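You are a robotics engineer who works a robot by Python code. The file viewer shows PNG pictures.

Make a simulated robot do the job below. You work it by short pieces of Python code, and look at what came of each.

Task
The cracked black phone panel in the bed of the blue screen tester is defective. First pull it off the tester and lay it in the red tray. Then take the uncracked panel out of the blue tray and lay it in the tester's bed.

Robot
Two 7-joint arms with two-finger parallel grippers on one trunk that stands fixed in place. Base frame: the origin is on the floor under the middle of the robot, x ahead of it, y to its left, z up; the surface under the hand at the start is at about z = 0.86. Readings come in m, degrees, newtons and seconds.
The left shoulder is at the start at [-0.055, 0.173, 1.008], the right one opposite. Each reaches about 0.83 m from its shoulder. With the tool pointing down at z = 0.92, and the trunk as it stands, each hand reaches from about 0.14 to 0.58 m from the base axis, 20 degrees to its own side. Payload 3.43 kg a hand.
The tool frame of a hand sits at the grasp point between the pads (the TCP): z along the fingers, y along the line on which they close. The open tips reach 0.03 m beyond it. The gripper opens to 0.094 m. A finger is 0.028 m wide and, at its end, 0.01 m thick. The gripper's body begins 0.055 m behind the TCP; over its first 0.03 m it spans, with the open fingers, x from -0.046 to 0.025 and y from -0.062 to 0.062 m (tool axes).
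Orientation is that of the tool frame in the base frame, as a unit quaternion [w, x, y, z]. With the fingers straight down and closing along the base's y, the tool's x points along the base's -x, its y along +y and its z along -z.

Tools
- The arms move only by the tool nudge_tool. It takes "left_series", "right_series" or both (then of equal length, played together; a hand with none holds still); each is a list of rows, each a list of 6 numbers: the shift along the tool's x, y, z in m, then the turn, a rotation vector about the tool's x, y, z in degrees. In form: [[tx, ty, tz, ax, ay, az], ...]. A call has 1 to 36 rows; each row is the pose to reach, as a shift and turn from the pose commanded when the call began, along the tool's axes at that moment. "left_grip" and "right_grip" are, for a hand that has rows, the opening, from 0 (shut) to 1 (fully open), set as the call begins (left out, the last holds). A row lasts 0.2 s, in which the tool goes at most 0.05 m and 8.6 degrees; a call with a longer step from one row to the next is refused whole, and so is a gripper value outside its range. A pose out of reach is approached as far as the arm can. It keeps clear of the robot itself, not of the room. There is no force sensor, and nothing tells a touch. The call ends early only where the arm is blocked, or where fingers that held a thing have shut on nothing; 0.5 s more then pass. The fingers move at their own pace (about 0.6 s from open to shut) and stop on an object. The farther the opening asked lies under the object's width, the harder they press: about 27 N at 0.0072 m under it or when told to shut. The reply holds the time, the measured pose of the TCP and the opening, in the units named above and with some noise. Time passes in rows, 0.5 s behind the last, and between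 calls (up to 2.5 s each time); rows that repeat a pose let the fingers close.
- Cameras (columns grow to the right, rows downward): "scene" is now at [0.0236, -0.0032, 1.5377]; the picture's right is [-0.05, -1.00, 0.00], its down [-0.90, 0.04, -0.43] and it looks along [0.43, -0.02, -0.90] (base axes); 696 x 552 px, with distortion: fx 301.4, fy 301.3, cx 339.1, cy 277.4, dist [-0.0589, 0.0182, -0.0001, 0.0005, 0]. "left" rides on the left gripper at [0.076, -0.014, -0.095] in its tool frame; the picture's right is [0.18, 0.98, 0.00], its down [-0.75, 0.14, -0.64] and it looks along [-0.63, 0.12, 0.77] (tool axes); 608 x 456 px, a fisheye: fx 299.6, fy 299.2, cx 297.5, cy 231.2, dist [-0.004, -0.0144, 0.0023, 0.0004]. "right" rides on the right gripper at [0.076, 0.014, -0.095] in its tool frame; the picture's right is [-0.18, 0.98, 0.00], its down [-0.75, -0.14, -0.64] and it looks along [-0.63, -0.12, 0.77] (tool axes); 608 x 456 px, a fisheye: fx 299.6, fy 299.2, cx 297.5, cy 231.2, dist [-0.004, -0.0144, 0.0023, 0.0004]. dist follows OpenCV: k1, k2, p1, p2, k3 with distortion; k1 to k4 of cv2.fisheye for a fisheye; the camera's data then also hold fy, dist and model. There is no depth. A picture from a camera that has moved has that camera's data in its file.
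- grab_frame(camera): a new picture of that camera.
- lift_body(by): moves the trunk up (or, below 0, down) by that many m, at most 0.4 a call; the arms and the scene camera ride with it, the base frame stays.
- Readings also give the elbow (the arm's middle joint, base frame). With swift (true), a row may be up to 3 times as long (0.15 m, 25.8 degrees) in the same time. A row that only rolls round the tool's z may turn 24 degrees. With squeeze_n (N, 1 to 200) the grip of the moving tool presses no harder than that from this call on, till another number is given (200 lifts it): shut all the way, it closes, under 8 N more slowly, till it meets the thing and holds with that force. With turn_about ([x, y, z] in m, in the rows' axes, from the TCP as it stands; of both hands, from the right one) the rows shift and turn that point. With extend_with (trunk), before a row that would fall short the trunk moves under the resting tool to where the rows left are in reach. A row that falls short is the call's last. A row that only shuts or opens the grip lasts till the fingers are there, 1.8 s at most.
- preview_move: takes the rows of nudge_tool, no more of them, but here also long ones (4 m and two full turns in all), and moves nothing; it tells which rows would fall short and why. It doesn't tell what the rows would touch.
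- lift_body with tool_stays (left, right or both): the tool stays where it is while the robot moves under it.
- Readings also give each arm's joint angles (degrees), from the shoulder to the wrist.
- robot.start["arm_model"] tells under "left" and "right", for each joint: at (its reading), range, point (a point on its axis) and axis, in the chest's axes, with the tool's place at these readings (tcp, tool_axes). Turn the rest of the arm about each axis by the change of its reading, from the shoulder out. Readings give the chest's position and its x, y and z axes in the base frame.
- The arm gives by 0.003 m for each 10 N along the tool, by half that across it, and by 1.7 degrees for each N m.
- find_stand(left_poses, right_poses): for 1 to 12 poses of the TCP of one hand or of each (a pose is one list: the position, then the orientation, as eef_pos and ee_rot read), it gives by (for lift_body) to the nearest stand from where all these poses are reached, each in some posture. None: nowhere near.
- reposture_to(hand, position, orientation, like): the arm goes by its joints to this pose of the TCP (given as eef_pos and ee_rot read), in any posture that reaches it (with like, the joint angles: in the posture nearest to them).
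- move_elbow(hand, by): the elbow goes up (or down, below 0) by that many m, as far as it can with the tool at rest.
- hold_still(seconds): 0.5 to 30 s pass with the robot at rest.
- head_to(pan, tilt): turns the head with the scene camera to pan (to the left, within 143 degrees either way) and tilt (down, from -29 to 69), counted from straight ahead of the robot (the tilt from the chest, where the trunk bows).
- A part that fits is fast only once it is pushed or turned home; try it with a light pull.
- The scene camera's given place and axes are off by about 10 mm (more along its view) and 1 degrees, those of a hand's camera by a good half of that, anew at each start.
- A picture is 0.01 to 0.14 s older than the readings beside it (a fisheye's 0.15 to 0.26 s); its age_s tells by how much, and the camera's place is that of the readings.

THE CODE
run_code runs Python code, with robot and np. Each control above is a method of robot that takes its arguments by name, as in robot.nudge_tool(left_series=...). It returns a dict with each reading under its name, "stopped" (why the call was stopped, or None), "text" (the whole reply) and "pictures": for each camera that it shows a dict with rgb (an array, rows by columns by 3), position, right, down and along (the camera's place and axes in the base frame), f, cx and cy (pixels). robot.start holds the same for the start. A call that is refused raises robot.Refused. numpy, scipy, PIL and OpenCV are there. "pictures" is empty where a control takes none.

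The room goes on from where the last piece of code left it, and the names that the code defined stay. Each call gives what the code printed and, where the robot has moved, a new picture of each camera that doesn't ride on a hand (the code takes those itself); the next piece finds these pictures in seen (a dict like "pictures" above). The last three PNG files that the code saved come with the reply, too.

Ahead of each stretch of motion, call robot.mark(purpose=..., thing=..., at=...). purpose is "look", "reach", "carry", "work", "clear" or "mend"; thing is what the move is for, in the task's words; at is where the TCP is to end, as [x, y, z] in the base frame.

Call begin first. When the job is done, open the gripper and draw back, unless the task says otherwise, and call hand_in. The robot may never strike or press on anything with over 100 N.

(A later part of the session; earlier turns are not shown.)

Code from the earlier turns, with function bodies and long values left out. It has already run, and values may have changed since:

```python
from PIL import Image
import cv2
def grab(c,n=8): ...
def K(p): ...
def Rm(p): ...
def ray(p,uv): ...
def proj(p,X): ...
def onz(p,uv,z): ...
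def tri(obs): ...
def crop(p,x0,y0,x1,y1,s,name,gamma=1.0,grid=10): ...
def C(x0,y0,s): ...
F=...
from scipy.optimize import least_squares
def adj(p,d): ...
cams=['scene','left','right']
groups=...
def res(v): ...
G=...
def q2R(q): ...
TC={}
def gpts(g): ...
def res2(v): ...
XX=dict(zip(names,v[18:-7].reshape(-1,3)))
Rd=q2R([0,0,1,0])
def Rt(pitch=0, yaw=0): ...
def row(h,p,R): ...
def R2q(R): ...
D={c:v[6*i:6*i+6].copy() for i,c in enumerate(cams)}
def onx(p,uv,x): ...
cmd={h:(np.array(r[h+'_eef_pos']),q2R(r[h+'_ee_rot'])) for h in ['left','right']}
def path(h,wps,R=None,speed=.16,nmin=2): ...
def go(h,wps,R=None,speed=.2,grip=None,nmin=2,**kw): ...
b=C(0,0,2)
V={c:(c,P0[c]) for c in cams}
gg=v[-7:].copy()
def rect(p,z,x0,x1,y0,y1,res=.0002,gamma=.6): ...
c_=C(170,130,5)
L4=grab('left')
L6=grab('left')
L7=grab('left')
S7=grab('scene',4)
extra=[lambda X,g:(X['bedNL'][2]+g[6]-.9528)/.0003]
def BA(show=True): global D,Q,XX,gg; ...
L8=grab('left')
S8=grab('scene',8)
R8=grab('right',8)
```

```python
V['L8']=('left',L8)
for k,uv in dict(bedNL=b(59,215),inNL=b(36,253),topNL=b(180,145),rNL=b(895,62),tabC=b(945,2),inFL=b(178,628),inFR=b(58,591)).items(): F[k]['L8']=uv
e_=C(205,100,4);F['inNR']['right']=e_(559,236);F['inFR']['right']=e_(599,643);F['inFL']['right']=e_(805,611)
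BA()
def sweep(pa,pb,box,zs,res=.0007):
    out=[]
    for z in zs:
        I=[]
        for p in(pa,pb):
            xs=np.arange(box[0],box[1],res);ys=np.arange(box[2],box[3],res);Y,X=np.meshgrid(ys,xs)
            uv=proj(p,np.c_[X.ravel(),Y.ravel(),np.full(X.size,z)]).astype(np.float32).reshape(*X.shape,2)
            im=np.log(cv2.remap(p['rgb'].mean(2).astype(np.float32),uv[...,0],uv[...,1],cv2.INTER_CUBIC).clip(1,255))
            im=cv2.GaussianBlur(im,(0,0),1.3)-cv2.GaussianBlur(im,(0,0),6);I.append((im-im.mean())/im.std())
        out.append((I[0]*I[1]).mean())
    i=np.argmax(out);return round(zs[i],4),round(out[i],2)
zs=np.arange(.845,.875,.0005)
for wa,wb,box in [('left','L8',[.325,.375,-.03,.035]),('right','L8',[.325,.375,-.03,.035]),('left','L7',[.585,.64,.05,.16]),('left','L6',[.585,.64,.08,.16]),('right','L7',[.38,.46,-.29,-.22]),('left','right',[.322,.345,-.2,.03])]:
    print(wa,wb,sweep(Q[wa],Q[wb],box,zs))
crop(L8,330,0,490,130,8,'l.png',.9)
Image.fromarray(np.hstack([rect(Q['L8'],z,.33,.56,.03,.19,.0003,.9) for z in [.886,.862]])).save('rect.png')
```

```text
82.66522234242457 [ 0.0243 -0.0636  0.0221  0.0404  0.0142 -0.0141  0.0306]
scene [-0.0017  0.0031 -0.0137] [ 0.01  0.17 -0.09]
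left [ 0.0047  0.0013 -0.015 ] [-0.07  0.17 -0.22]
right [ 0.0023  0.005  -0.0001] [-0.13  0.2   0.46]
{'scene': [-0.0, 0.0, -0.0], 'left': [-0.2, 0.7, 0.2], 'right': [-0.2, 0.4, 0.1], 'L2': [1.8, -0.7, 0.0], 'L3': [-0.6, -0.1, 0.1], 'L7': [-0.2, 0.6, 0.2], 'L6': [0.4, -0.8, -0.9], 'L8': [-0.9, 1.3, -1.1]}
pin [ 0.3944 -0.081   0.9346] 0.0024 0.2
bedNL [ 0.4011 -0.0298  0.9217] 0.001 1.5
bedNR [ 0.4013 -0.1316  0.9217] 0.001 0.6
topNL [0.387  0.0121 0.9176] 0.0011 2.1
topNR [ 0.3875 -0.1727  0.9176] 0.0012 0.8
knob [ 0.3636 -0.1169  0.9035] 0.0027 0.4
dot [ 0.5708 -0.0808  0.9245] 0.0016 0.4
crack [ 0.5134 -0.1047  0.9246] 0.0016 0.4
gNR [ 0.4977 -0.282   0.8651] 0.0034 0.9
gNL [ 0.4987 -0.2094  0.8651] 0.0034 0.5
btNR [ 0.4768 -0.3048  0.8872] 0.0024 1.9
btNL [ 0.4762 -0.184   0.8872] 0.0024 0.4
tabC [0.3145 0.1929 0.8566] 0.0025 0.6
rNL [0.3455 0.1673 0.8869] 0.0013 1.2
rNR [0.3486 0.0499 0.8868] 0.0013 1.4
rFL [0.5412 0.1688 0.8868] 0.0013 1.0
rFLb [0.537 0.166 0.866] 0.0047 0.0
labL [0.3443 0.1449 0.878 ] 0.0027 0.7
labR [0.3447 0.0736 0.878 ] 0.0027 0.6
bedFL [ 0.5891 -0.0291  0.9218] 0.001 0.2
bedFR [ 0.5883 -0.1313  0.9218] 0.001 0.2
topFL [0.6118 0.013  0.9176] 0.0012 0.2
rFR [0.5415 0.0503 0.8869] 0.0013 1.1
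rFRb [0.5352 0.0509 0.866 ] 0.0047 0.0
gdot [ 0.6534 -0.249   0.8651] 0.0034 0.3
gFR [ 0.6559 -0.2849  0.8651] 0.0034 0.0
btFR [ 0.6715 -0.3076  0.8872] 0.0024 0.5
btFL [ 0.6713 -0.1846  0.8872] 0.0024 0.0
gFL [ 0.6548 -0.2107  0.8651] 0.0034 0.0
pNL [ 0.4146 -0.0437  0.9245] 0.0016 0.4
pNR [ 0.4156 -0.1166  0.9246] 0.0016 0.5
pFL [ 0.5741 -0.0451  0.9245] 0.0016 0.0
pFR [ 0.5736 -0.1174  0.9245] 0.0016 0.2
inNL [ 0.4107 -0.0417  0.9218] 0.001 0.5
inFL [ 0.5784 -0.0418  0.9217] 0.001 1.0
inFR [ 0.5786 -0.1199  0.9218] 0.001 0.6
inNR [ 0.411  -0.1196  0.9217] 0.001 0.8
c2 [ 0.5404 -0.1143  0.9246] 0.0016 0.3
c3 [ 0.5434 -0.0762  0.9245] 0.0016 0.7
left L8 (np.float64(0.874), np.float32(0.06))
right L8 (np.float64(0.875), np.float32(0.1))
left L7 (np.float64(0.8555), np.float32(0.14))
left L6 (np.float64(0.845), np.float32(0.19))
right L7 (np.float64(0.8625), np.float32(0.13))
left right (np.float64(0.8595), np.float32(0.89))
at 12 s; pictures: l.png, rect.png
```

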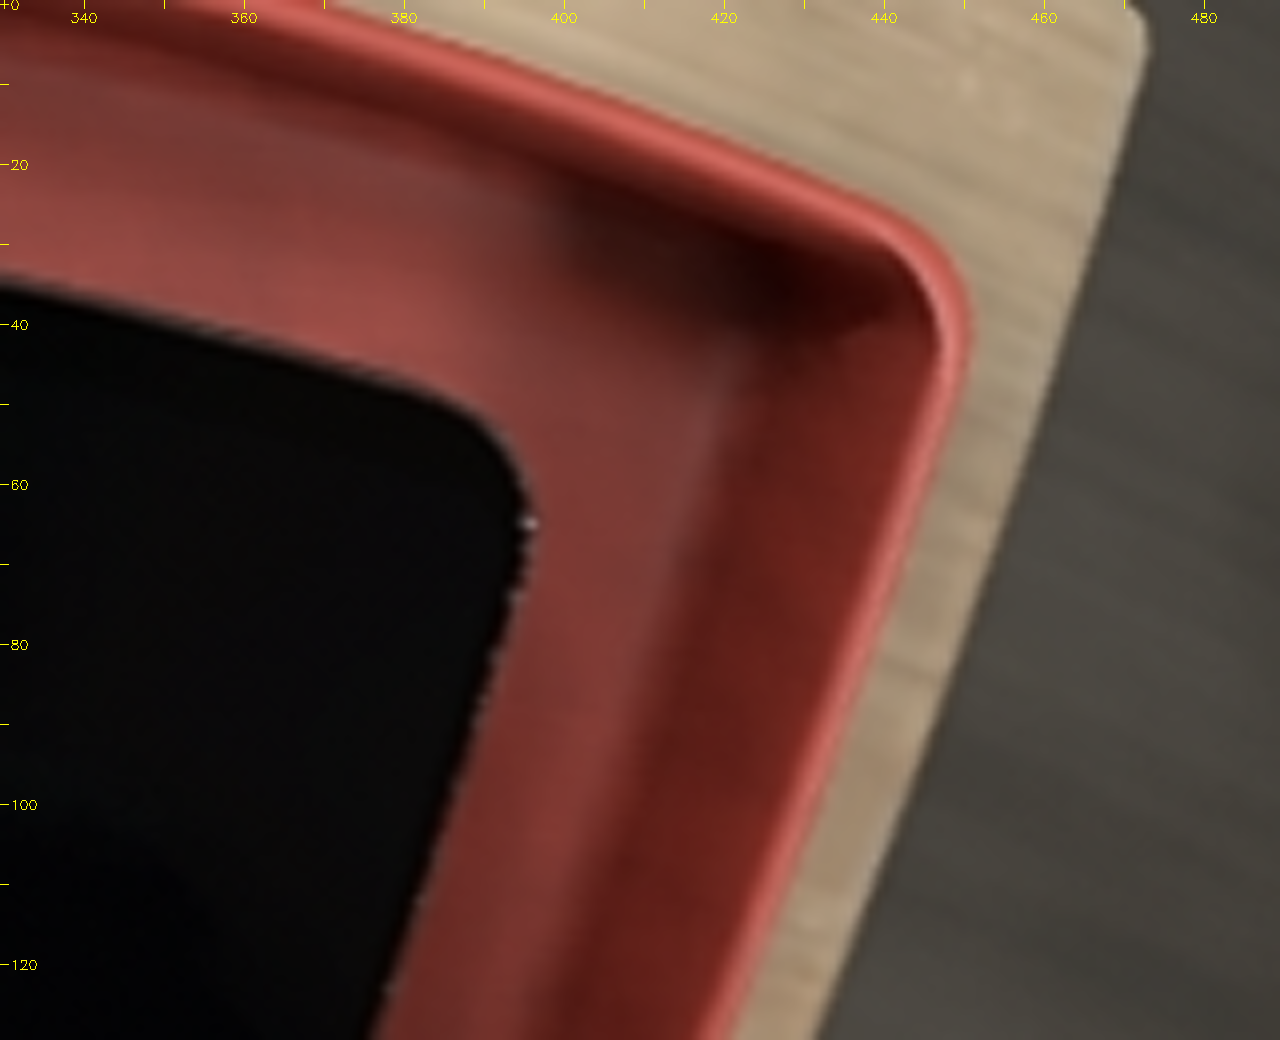

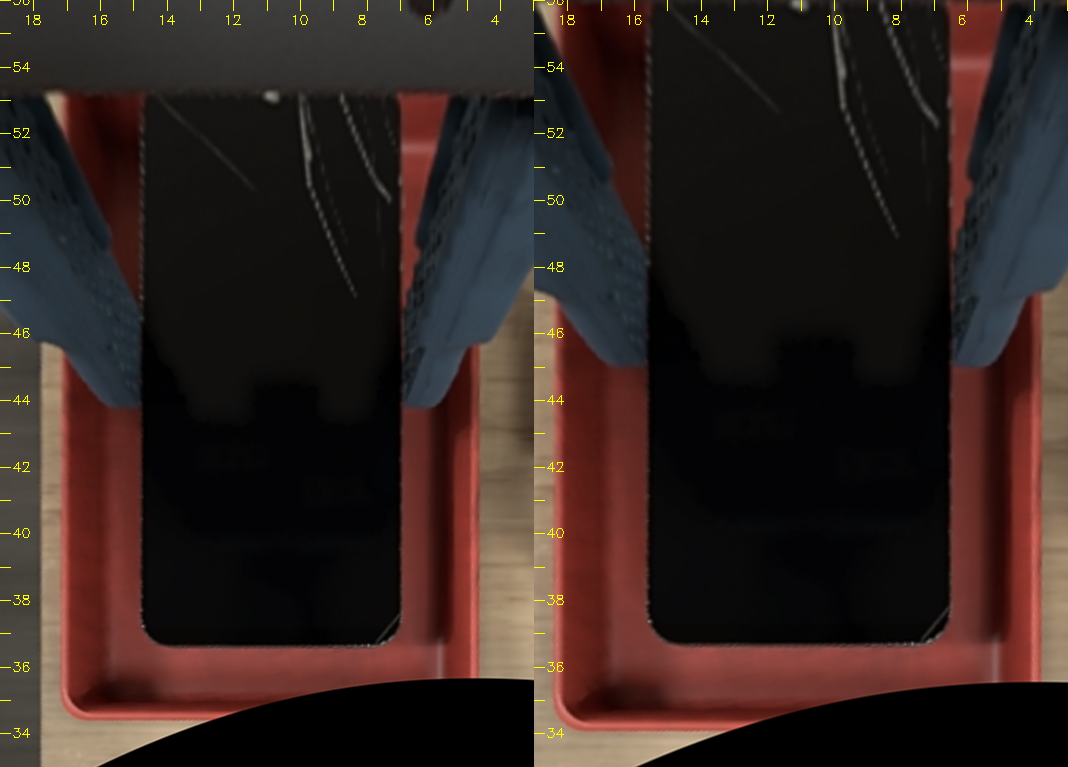

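```python
r=go('left',[[.4465,.1075,.8935]],speed=.05)
L9=grab('left');print(L9['position'],L9['along'])
crop(L9,0,0,608,456,2,'l.png',.8,20);crop(L9,170,130,430,310,5,'l2.png',.6)
```

```text
stopped None t 13.5 cmd [0.4465 0.1075 0.8935] [0.4483, 0.1101, 0.8965] [0.002, 0.0, 1.0, 0.0] 0.073 [-0.05, -0.0002, 1.0637]
[0.3723 0.0948 0.9909] [ 0.6348  0.1204 -0.7633]
at 14 s; pictures: scene, l.png, l2.png
```

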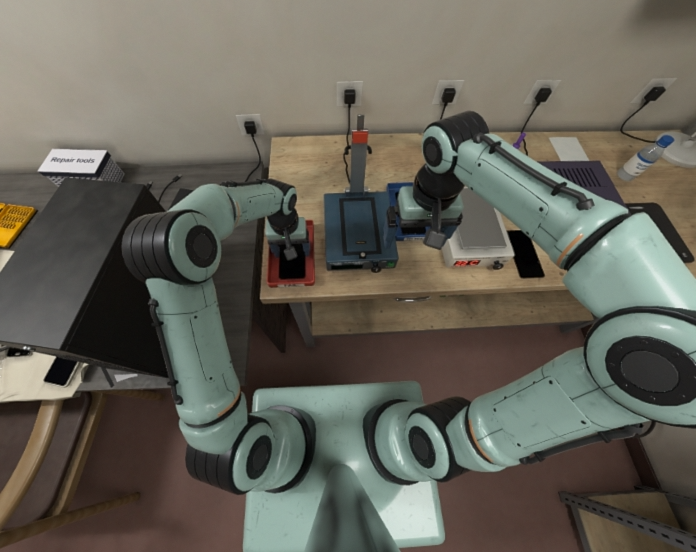

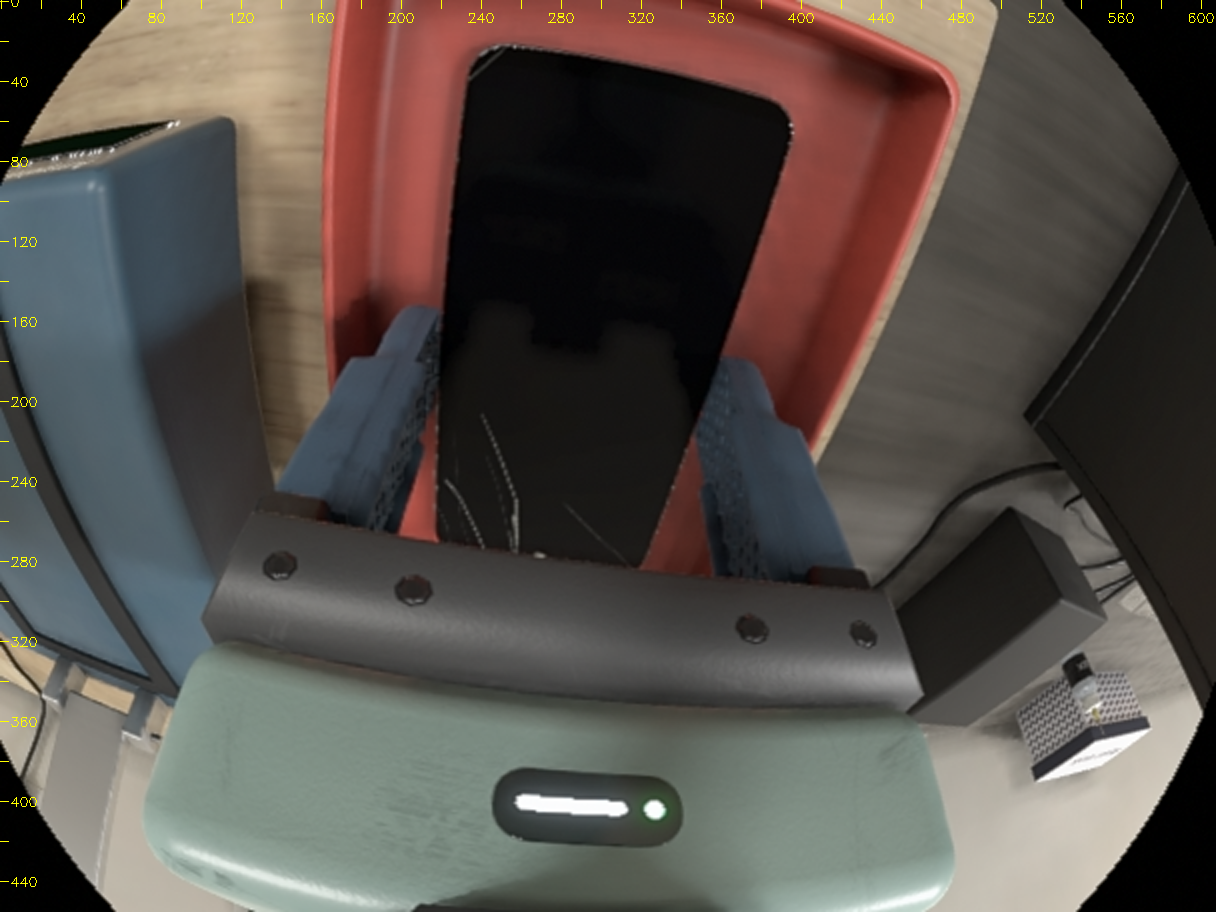

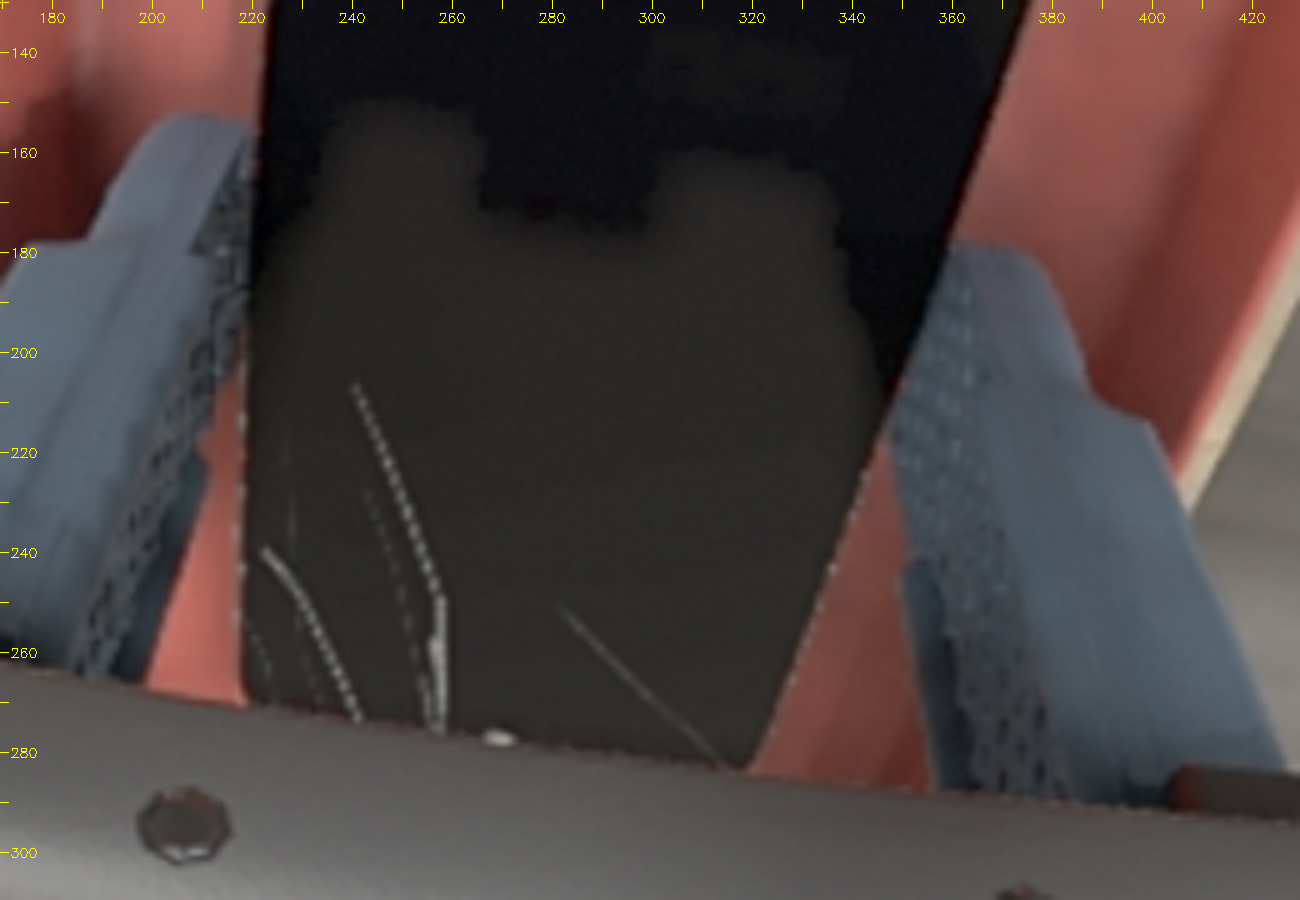

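```python
print('hot plate foot',onz(Q['L7'],(68,213),.859).round(3),onz(Q['right'],(191,151),.859).round(3))
def padded(A,B):
    n=max(len(A),len(B));return A+[A[-1]]*(n-len(A)),B+[B[-1]]*(n-len(B))
robot.mark(purpose='clear',thing='cracked black phone panel',at=[.42,.125,1.03])
p_=np.array([.4465,.1075,.8962])
r=robot.nudge_tool(left_series=[row('left',p_,Rd)],left_grip=.88);cmd['left']=(p_,Rd.copy());print(r['left_grip_width'],r['left_eef_pos'],r['stopped'])
if r['left_grip_width']>.079:
    A,eA=path('left',[[.4465,.1075,.94],[.42,.125,1.03]],Rd,.12)
    B,eB=path('right',[[.47,-.225,1.05],[.572,-.246,.95]],Rd,.22)
    A,B=padded(A,B)
    pv=robot.preview_move(left_series=A,right_series=B)['text'];print(pv)
    if 'every row' in pv:
        robot.mark(purpose='reach',thing='uncracked panel',at=[.575,-.246,.895])
        r=robot.nudge_tool(left_series=A,right_series=B,right_grip=.89);cmd['left']=eA;cmd['right']=eB;print(r['text'])
        R2=grab('right');print(R2['position'],R2['along']);L10=grab('left')
        crop(R2,0,0,608,456,2,'r.png',.7,20);crop(L10,0,0,608,456,2,'l.png',.8,20)
```

```text
hot plate foot [ 0.636 -0.34   0.859] [ 0.387 -0.319  0.859]
0.0829 [0.4475, 0.1098, 0.8962] None
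every row is in reach
t: 17.0
left_eef_pos: [0.421, 0.1243, 1.0308]
left_ee_rot: [0.002, 0.0, 1.0, 0.001]
left_grip_width: 0.0829
left_joint angles: [-17.5, 23.7, -3.1, 93.8, -21.3, 65.1, 23.4]
left_elbow: [0.1532, 0.2256, 1.3258]
right_eef_pos: [0.571, -0.2477, 0.9499]
right_ee_rot: [0.0, 0.0, 1.0, -0.001]
right_grip_width: 0.0841
right_joint angles: [2.3, 55.2, 0.3, 42.2, -20.5, 78.4, 0.6]
right_elbow: [0.2774, -0.237, 1.1827]
left joints allow a turn about the tool's z of: [210.0, -210.0]
right joints allow a turn about the tool's z of: [180.0, -180.0]
trunk travel left (down, up): [-0.335, 0.001]
chest position: [-0.0499, -0.0002, 1.0636]
chest axes: [[0.9976, 0.0, -0.0689], [0.0, 1.0, 0.0], [0.0689, 0.0, 0.9976]]
head pan, tilt: [-2.7, 64.5]
[ 0.4961 -0.2315  1.044 ] [ 0.6306 -0.1197 -0.7669]
at 17 s; pictures: scene, r.png, l.png
```

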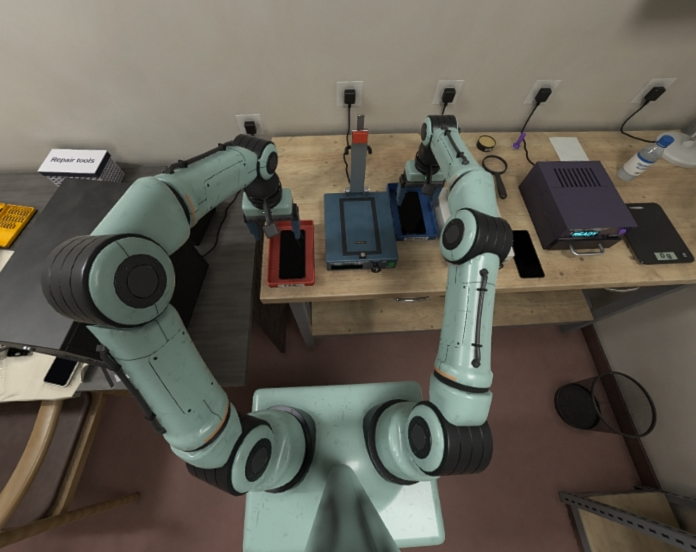

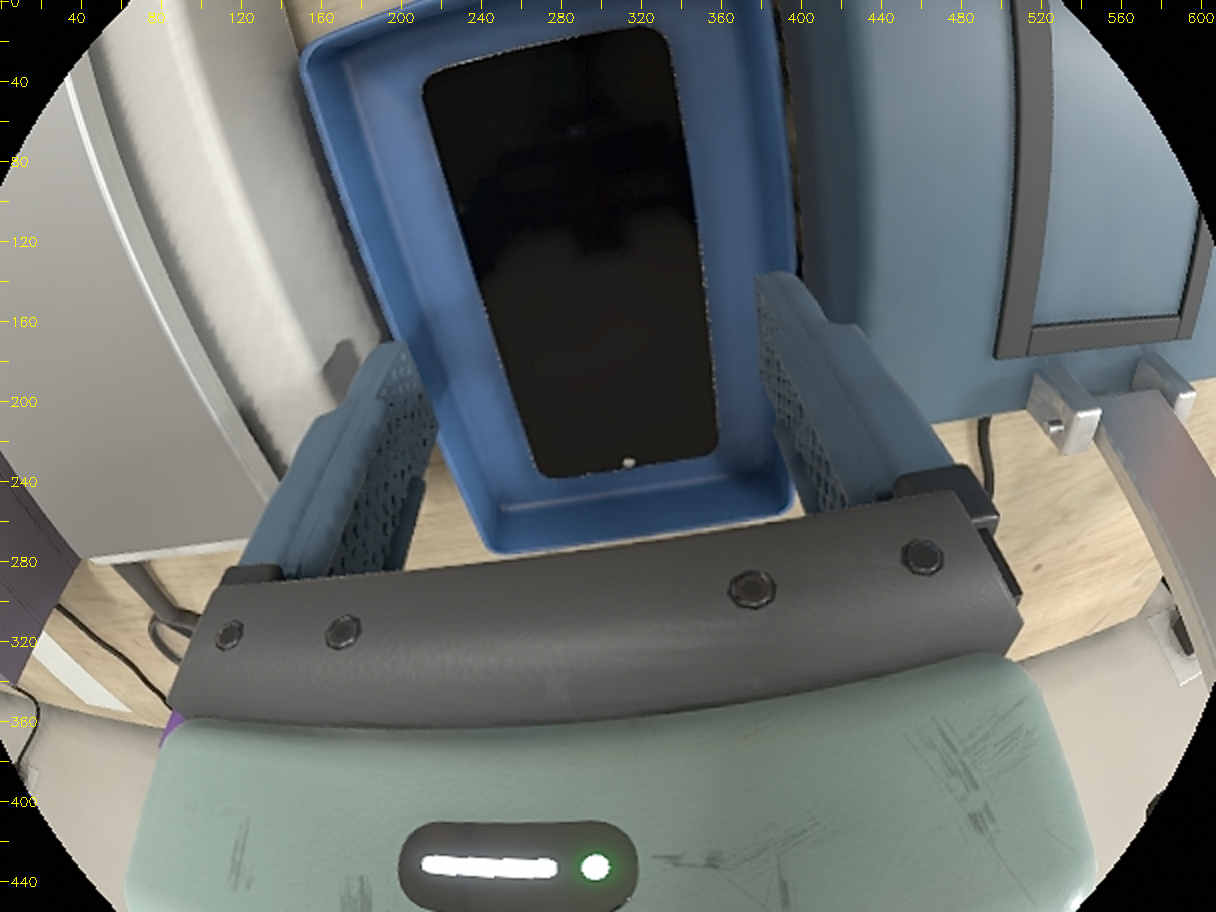

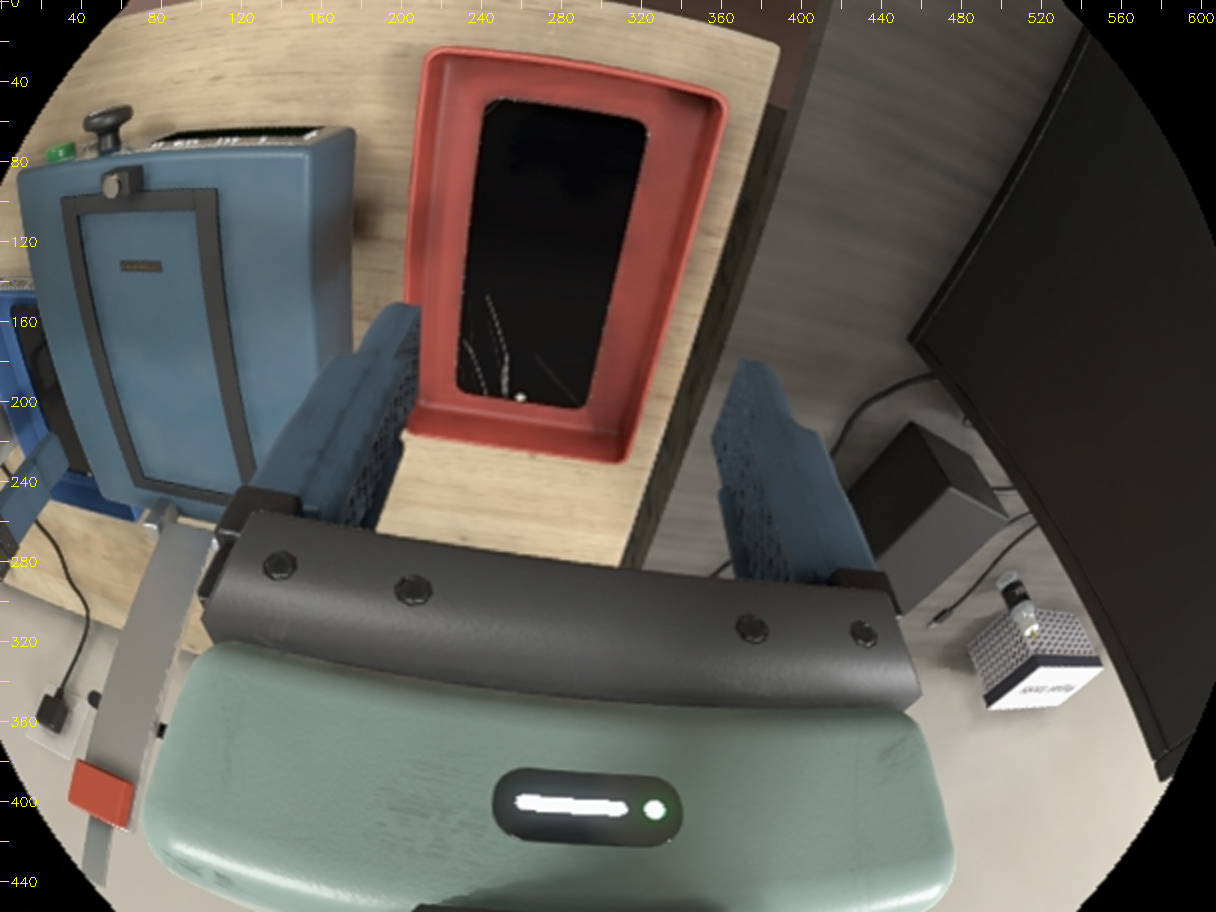

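```python
V['R2']=('right',R2);V['L10']=('left',L10)
for k,uv in dict(gdot=b(629,462.5),bedFR=b(998,359),inFR=b(1033,326),inFL=b(1181,316),bedFL=b(1190,338),btFR=b(488,551),btFL=b(793,511),btNR=b(303,50)).items(): F[k]['R2']=uv
for k,uv in dict(bedNL=b(217,188),bedNR=b(61,196),inNL=b(194,210),inNR=b(80,212),inFR=b(142,477),bedFR=b(134,487),tabC=b(781,45),pin=b(111,186),topNL=b(309,151),rNR=b(430,50),rNL=b(724,96),rFL=b(624,460),rFR=b(408,431)).items(): F[k]['L10']=uv
extra.append(lambda X,g:(X['dot'][2]-X['gdot'][2]-.0568)/.0008)
BA()
z=XX['gdot'][2]
Image.fromarray(np.hstack([rect(Q['R2'],z,.47,.68,-.32,-.17,.00025,.7),rect(Q['R2'],XX['btFR'][2],.47,.68,-.32,-.17,.00025,.7)])).save('rect.png')
def fitpanel(p,z,box,thr=75):
    res=.00025;im=rect(p,z,*box,res,1.0).astype(int);m=(im[...,2]<thr).astype(np.uint8)
    m=cv2.morphologyEx(m,cv2.MORPH_OPEN,np.ones((9,9)))
    n,lab=cv2.connectedComponents(m);m=(lab==lab[m.shape[0]//2,m.shape[1]//2])
    rows=np.where(m.any(1))[0];rs=rows[50:-50];le=np.array([np.where(m[i])[0][0] for i in rs]);ri=np.array([np.where(m[i])[0][-1] for i in rs])
    xs=box[1]-rs*res;xc=box[1]-(rows[0]+rows[-1])/2*res
    pl=np.polyfit(xs-xc,box[3]-le*res,1);pr=np.polyfit(xs-xc,box[3]-ri*res,1)
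    print('xc',xc,'len',(rows[-1]-rows[0])*res,'yc',(pl[1]+pr[1])/2,'w',pl[1]-pr[1],'yaw',np.degrees([pl[0],pr[0]]))
fitpanel(Q['R2'],z,[.485,.665,-.295,-.2],55)
q=Q['R2'];tz=q['position'][2]+adj(TC['right'],D['right'])['position'][2]-gg[6];print(tz,[onz(q,b(*u),tz).round(4) for u in [(407,340),(756,274)]])
```

```text
107.24708239586366 [ 0.0259 -0.0649  0.0215  0.0392  0.0142 -0.0141  0.0306]
scene [-0.0018  0.0028 -0.0141] [-0.04  0.14 -0.17]
left [ 0.0048  0.0016 -0.0149] [ 0.02  0.28 -0.28]
right [ 0.0016  0.0052 -0.0004] [-0.07  0.39  0.44]
{'scene': [-0.0, 0.0, -0.0], 'left': [-0.1, 0.7, -0.1], 'right': [-0.2, 0.5, 0.3], 'L2': [2.0, -0.7, 0.1], 'L3': [-0.5, -0.2, 0.1], 'L7': [-0.1, 0.5, 0.3], 'L6': [0.6, -0.8, -0.9], 'L8': [-0.6, 1.1, -1.6], 'R2': [-0.5, 0.2, -0.3], 'L10': [-0.4, 0.3, 0.7]}
pin [ 0.3946 -0.0806  0.9341] 0.0017 0.2
bedNL [ 0.401  -0.0293  0.9216] 0.001 1.2
bedNR [ 0.4013 -0.1312  0.9216] 0.001 0.6
topNL [0.3867 0.0126 0.9176] 0.0011 2.0
topNR [ 0.3875 -0.1723  0.9176] 0.0012 0.7
knob [ 0.3636 -0.1166  0.9035] 0.0027 0.4
dot [ 0.5701 -0.0801  0.925 ] 0.0014 0.5
crack [ 0.5131 -0.104   0.925 ] 0.0014 0.3
gNR [ 0.4956 -0.2795  0.8685] 0.0014 0.4
gNL [ 0.4964 -0.2081  0.8685] 0.0014 0.4
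btNR [ 0.4771 -0.3042  0.887 ] 0.0015 1.7
btNL [ 0.4763 -0.1835  0.887 ] 0.0015 0.4
tabC [0.3137 0.1938 0.8565] 0.0024 0.7
rNL [0.3448 0.1681 0.8868] 0.0012 1.2
rNR [0.3478 0.0502 0.8868] 0.0012 2.3
rFL [0.5404 0.1698 0.8868] 0.0012 1.2
rFLb [0.5356 0.1665 0.8671] 0.0046 0.1
labL [0.3436 0.1453 0.8786] 0.0027 0.8
labR [0.3441 0.0741 0.8786] 0.0027 0.7
bedFL [ 0.5885 -0.0286  0.9216] 0.001 1.0
bedFR [ 0.5883 -0.1303  0.9218] 0.001 0.7
topFL [0.6113 0.0137 0.9176] 0.0012 0.2
rFR [0.5411 0.051  0.8868] 0.0012 1.0
rFRb [0.5338 0.0518 0.8671] 0.0046 0.0
gdot [ 0.6499 -0.245   0.8685] 0.0014 0.9
gFR [ 0.6518 -0.2799  0.8685] 0.0014 0.0
btFR [ 0.671  -0.3065  0.887 ] 0.0015 0.6
btFL [ 0.672  -0.1833  0.887 ] 0.0015 0.2
gFL [ 0.6516 -0.2088  0.8685] 0.0014 0.0
pNL [ 0.4142 -0.043   0.925 ] 0.0014 0.5
pNR [ 0.4153 -0.1161  0.925 ] 0.0014 0.3
pFL [ 0.5734 -0.0443  0.925 ] 0.0014 0.0
pFR [ 0.573  -0.1166  0.925 ] 0.0014 0.1
inNL [ 0.4106 -0.0413  0.9218] 0.001 0.7
inFL [ 0.5786 -0.0411  0.9216] 0.001 1.2
inFR [ 0.5784 -0.119   0.9218] 0.001 0.6
inNR [ 0.411  -0.1193  0.9216] 0.001 1.2
c2 [ 0.5399 -0.1136  0.9251] 0.0014 0.3
c3 [ 0.5429 -0.0756  0.925 ] 0.0014 0.8
xc 0.5750000000000001 len 0.18 yc -0.2439263285024154 w 0.0743156199677937 yaw [2.1688447  0.09626684]
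0.9185747216142587 [array([ 0.558 , -0.289 ,  0.9186]), array([ 0.5571, -0.2025,  0.9186])]
at 17 s; pictures: rect.png
```

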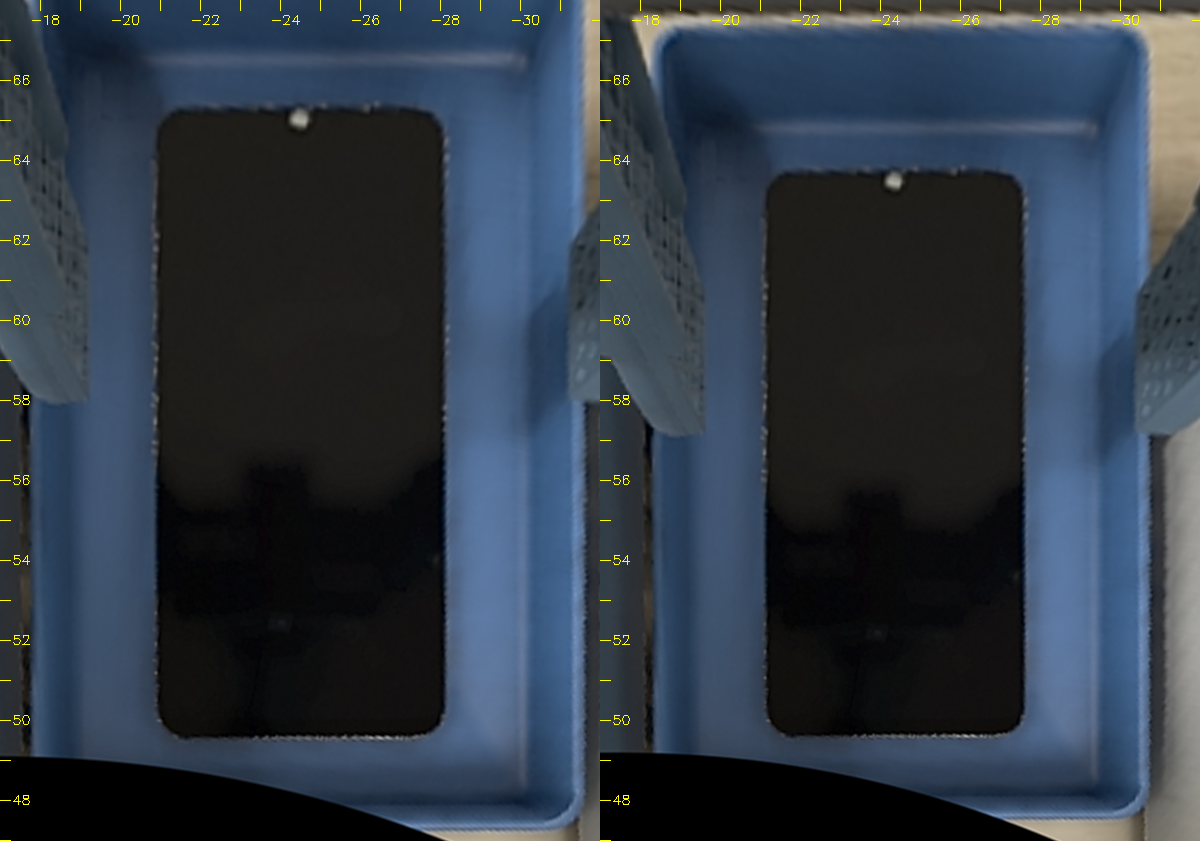

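```python
robot.mark(purpose='reach',thing='uncracked panel',at=[.574,-.245,.8955])
r=go('right',[[.574,-.2453,.925],[.574,-.2453,.8958]],speed=.07)
R3=grab('right');print(R3['position'],R3['along'])
crop(R3,0,0,608,456,2,'r.png',.7,20);crop(R3,170,110,430,290,5,'r2.png',.6)
```

```text
stopped None t 18.6 cmd [ 0.574  -0.2453  0.8958] [0.5741, -0.246, 0.8955] [0.0, 0.0, 1.0, -0.001] 0.0841 [-0.0499, -0.0002, 1.0636]
[ 0.4997 -0.2311  0.9916] [ 0.6316 -0.119  -0.7661]
at 19 s; pictures: scene, r.png, r2.png
```

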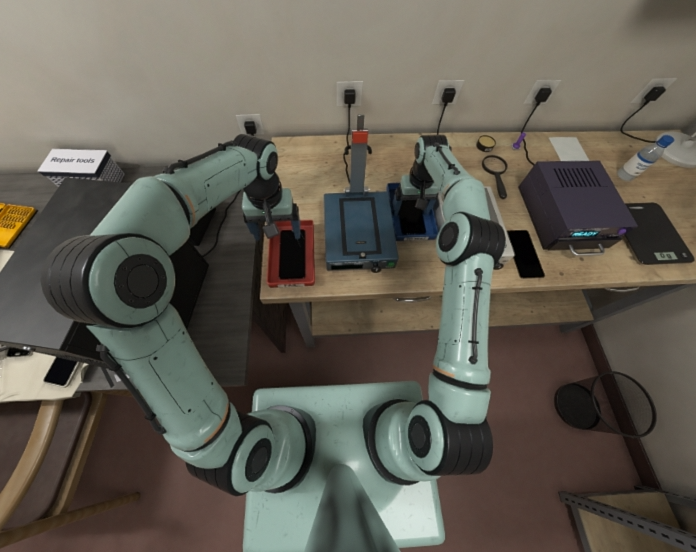

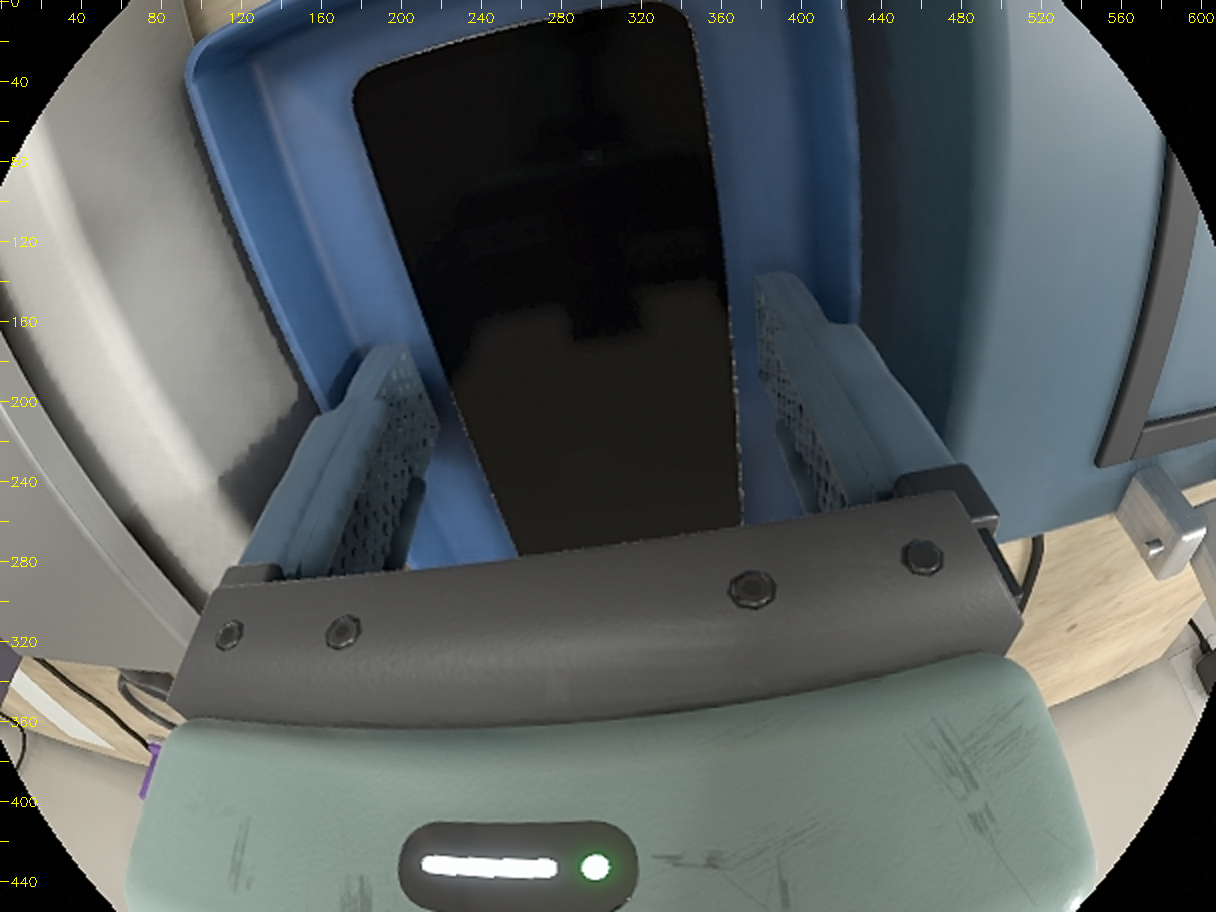

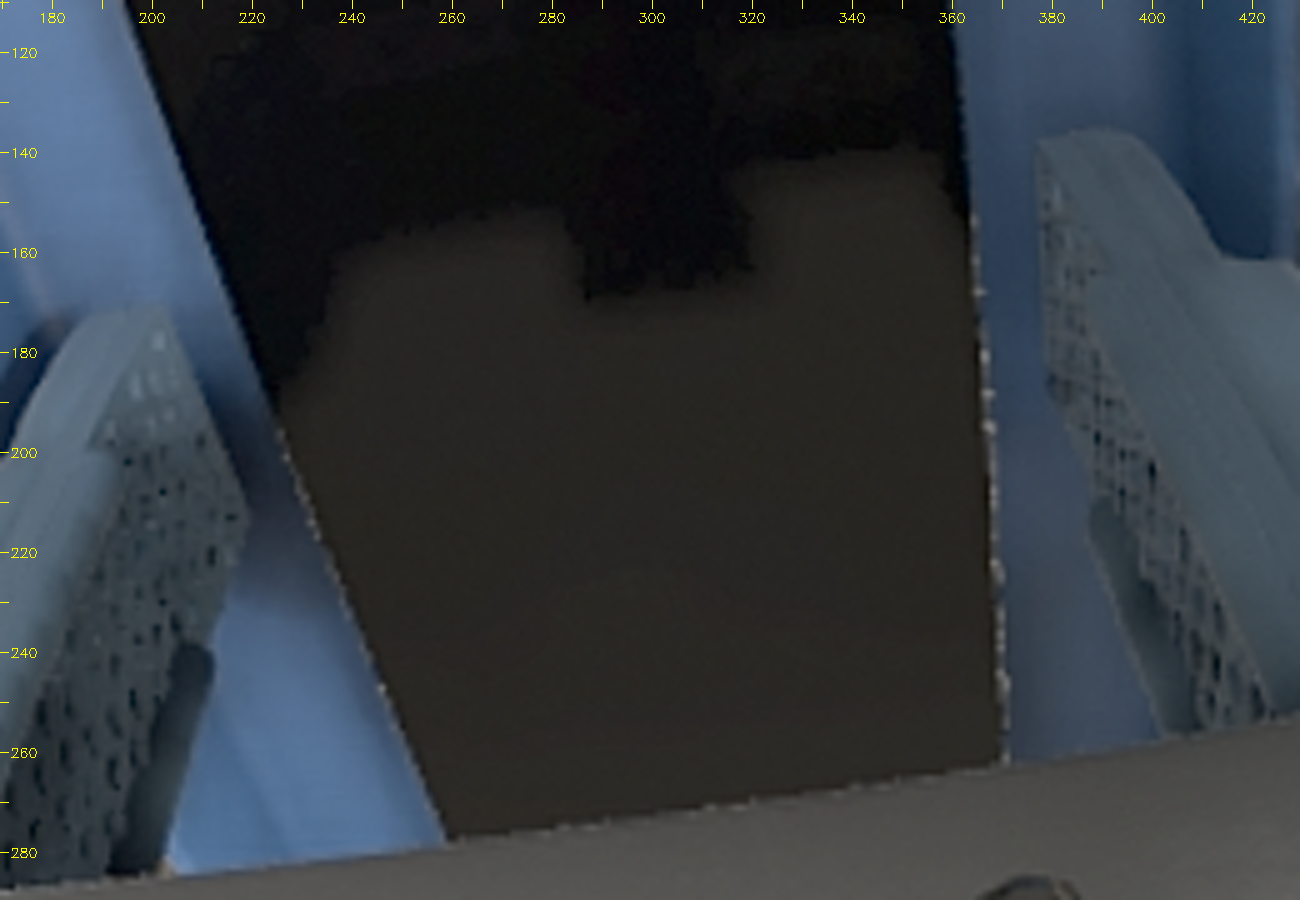

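```python
def toolcam(c,p):
    q=adj(TC[c],D[c]);q=dict(q);q['rgb']=p['rgb']
    for k in ['position','right','down','along']: q[k]=Rd@q[k]
    return q
ims=[rect(toolcam(c,p),-.0305,-.03,.045,-.06,.06,.0001,.6) for c,p in [('left',L4),('right',R3)]]
Image.fromarray(np.vstack(ims)).save('rect.png')
```

```text
at 19 s; pictures: rect.png
```

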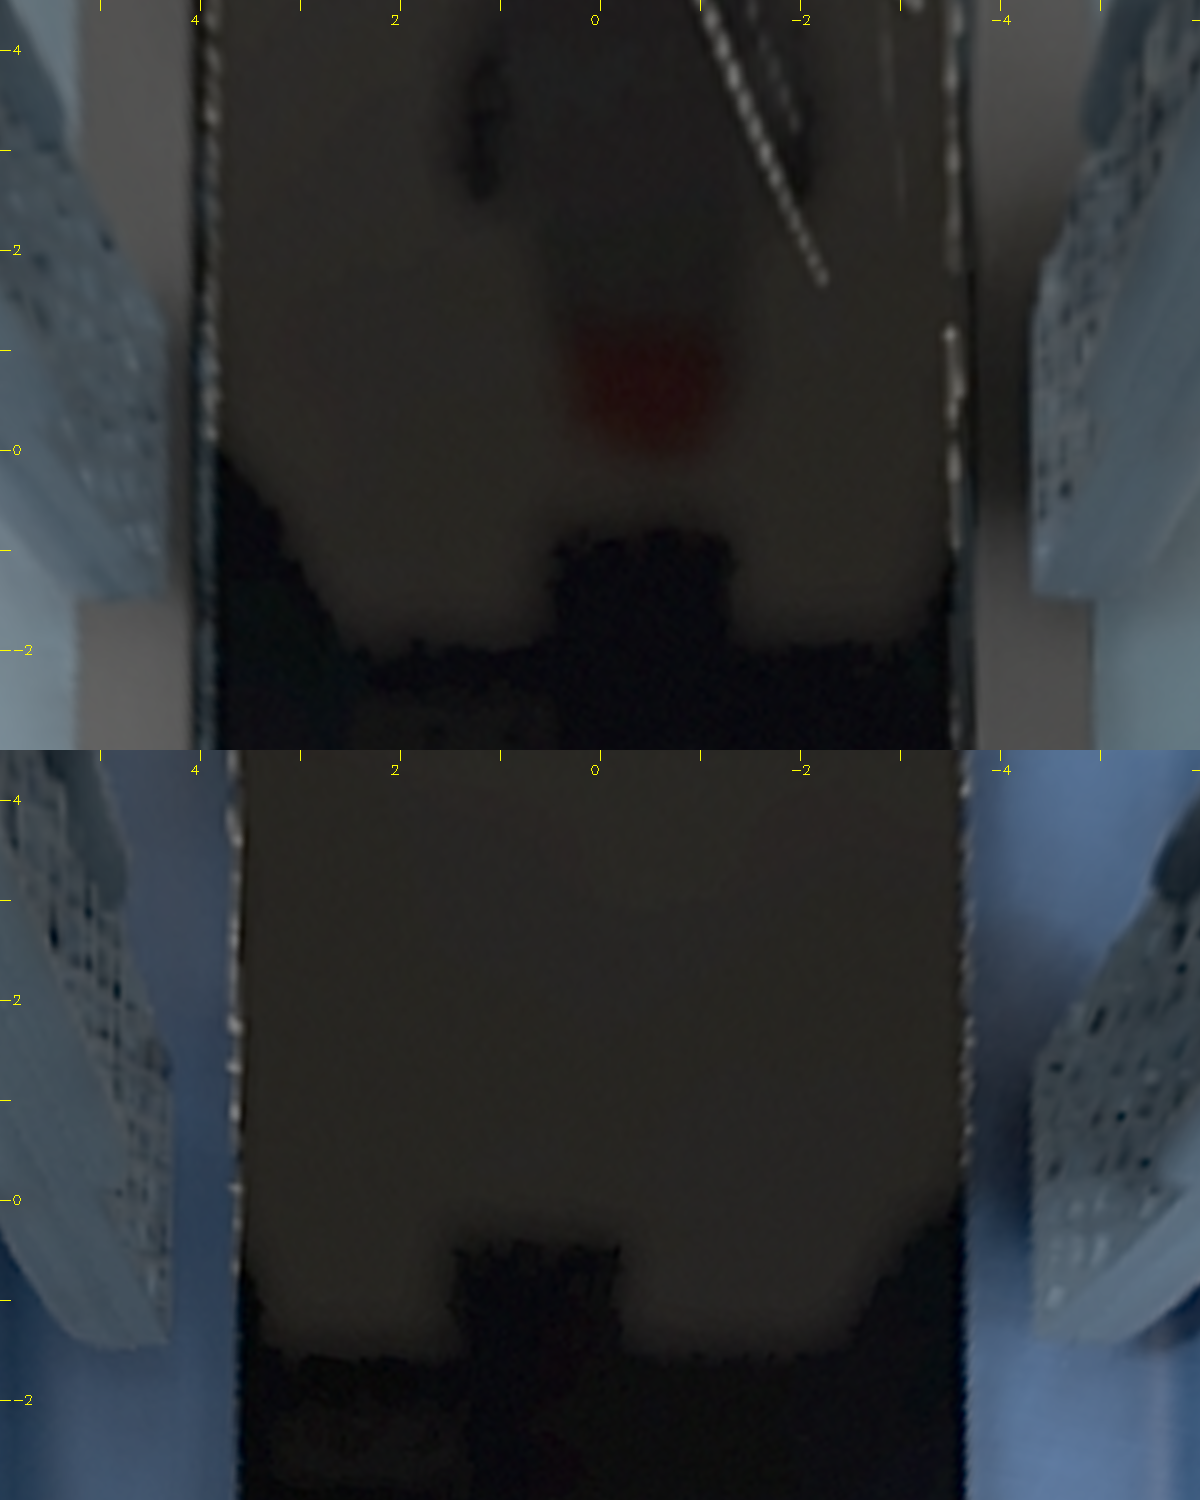

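```python
r=go('right',[[.574,-.2453,.8946]],speed=.05,nmin=1)
R4=grab('right',4);print(R4['position'])
r=robot.nudge_tool(right_series=[[0]*6],right_grip=0,squeeze_n=20);print(r['right_eef_pos'],r['right_grip_width'],r['stopped'])
R5=grab('right');print(R5['position'])
ims=[rect(toolcam(c,p),-.0305,-.025,.025,-.06,.06,.0001,.6) for c,p in [('right',R4),('right',R5),('left',L6)]]
Image.fromarray(np.vstack(ims)).save('rect.png');crop(R5,0,0,608,456,2,'r.png',.7,20)
```

```text
stopped None t 19.0 cmd [ 0.574  -0.2453  0.8946] [0.5742, -0.2457, 0.8957] [0.0, 0.0, 1.0, -0.001] 0.0841 [-0.0499, -0.0002, 1.0636]
[ 0.4991 -0.2309  0.9904]
[0.5742, -0.2457, 0.8956] 0.0733 None
[ 0.4991 -0.2309  0.9902]
at 20 s; pictures: scene, rect.png, r.png
```

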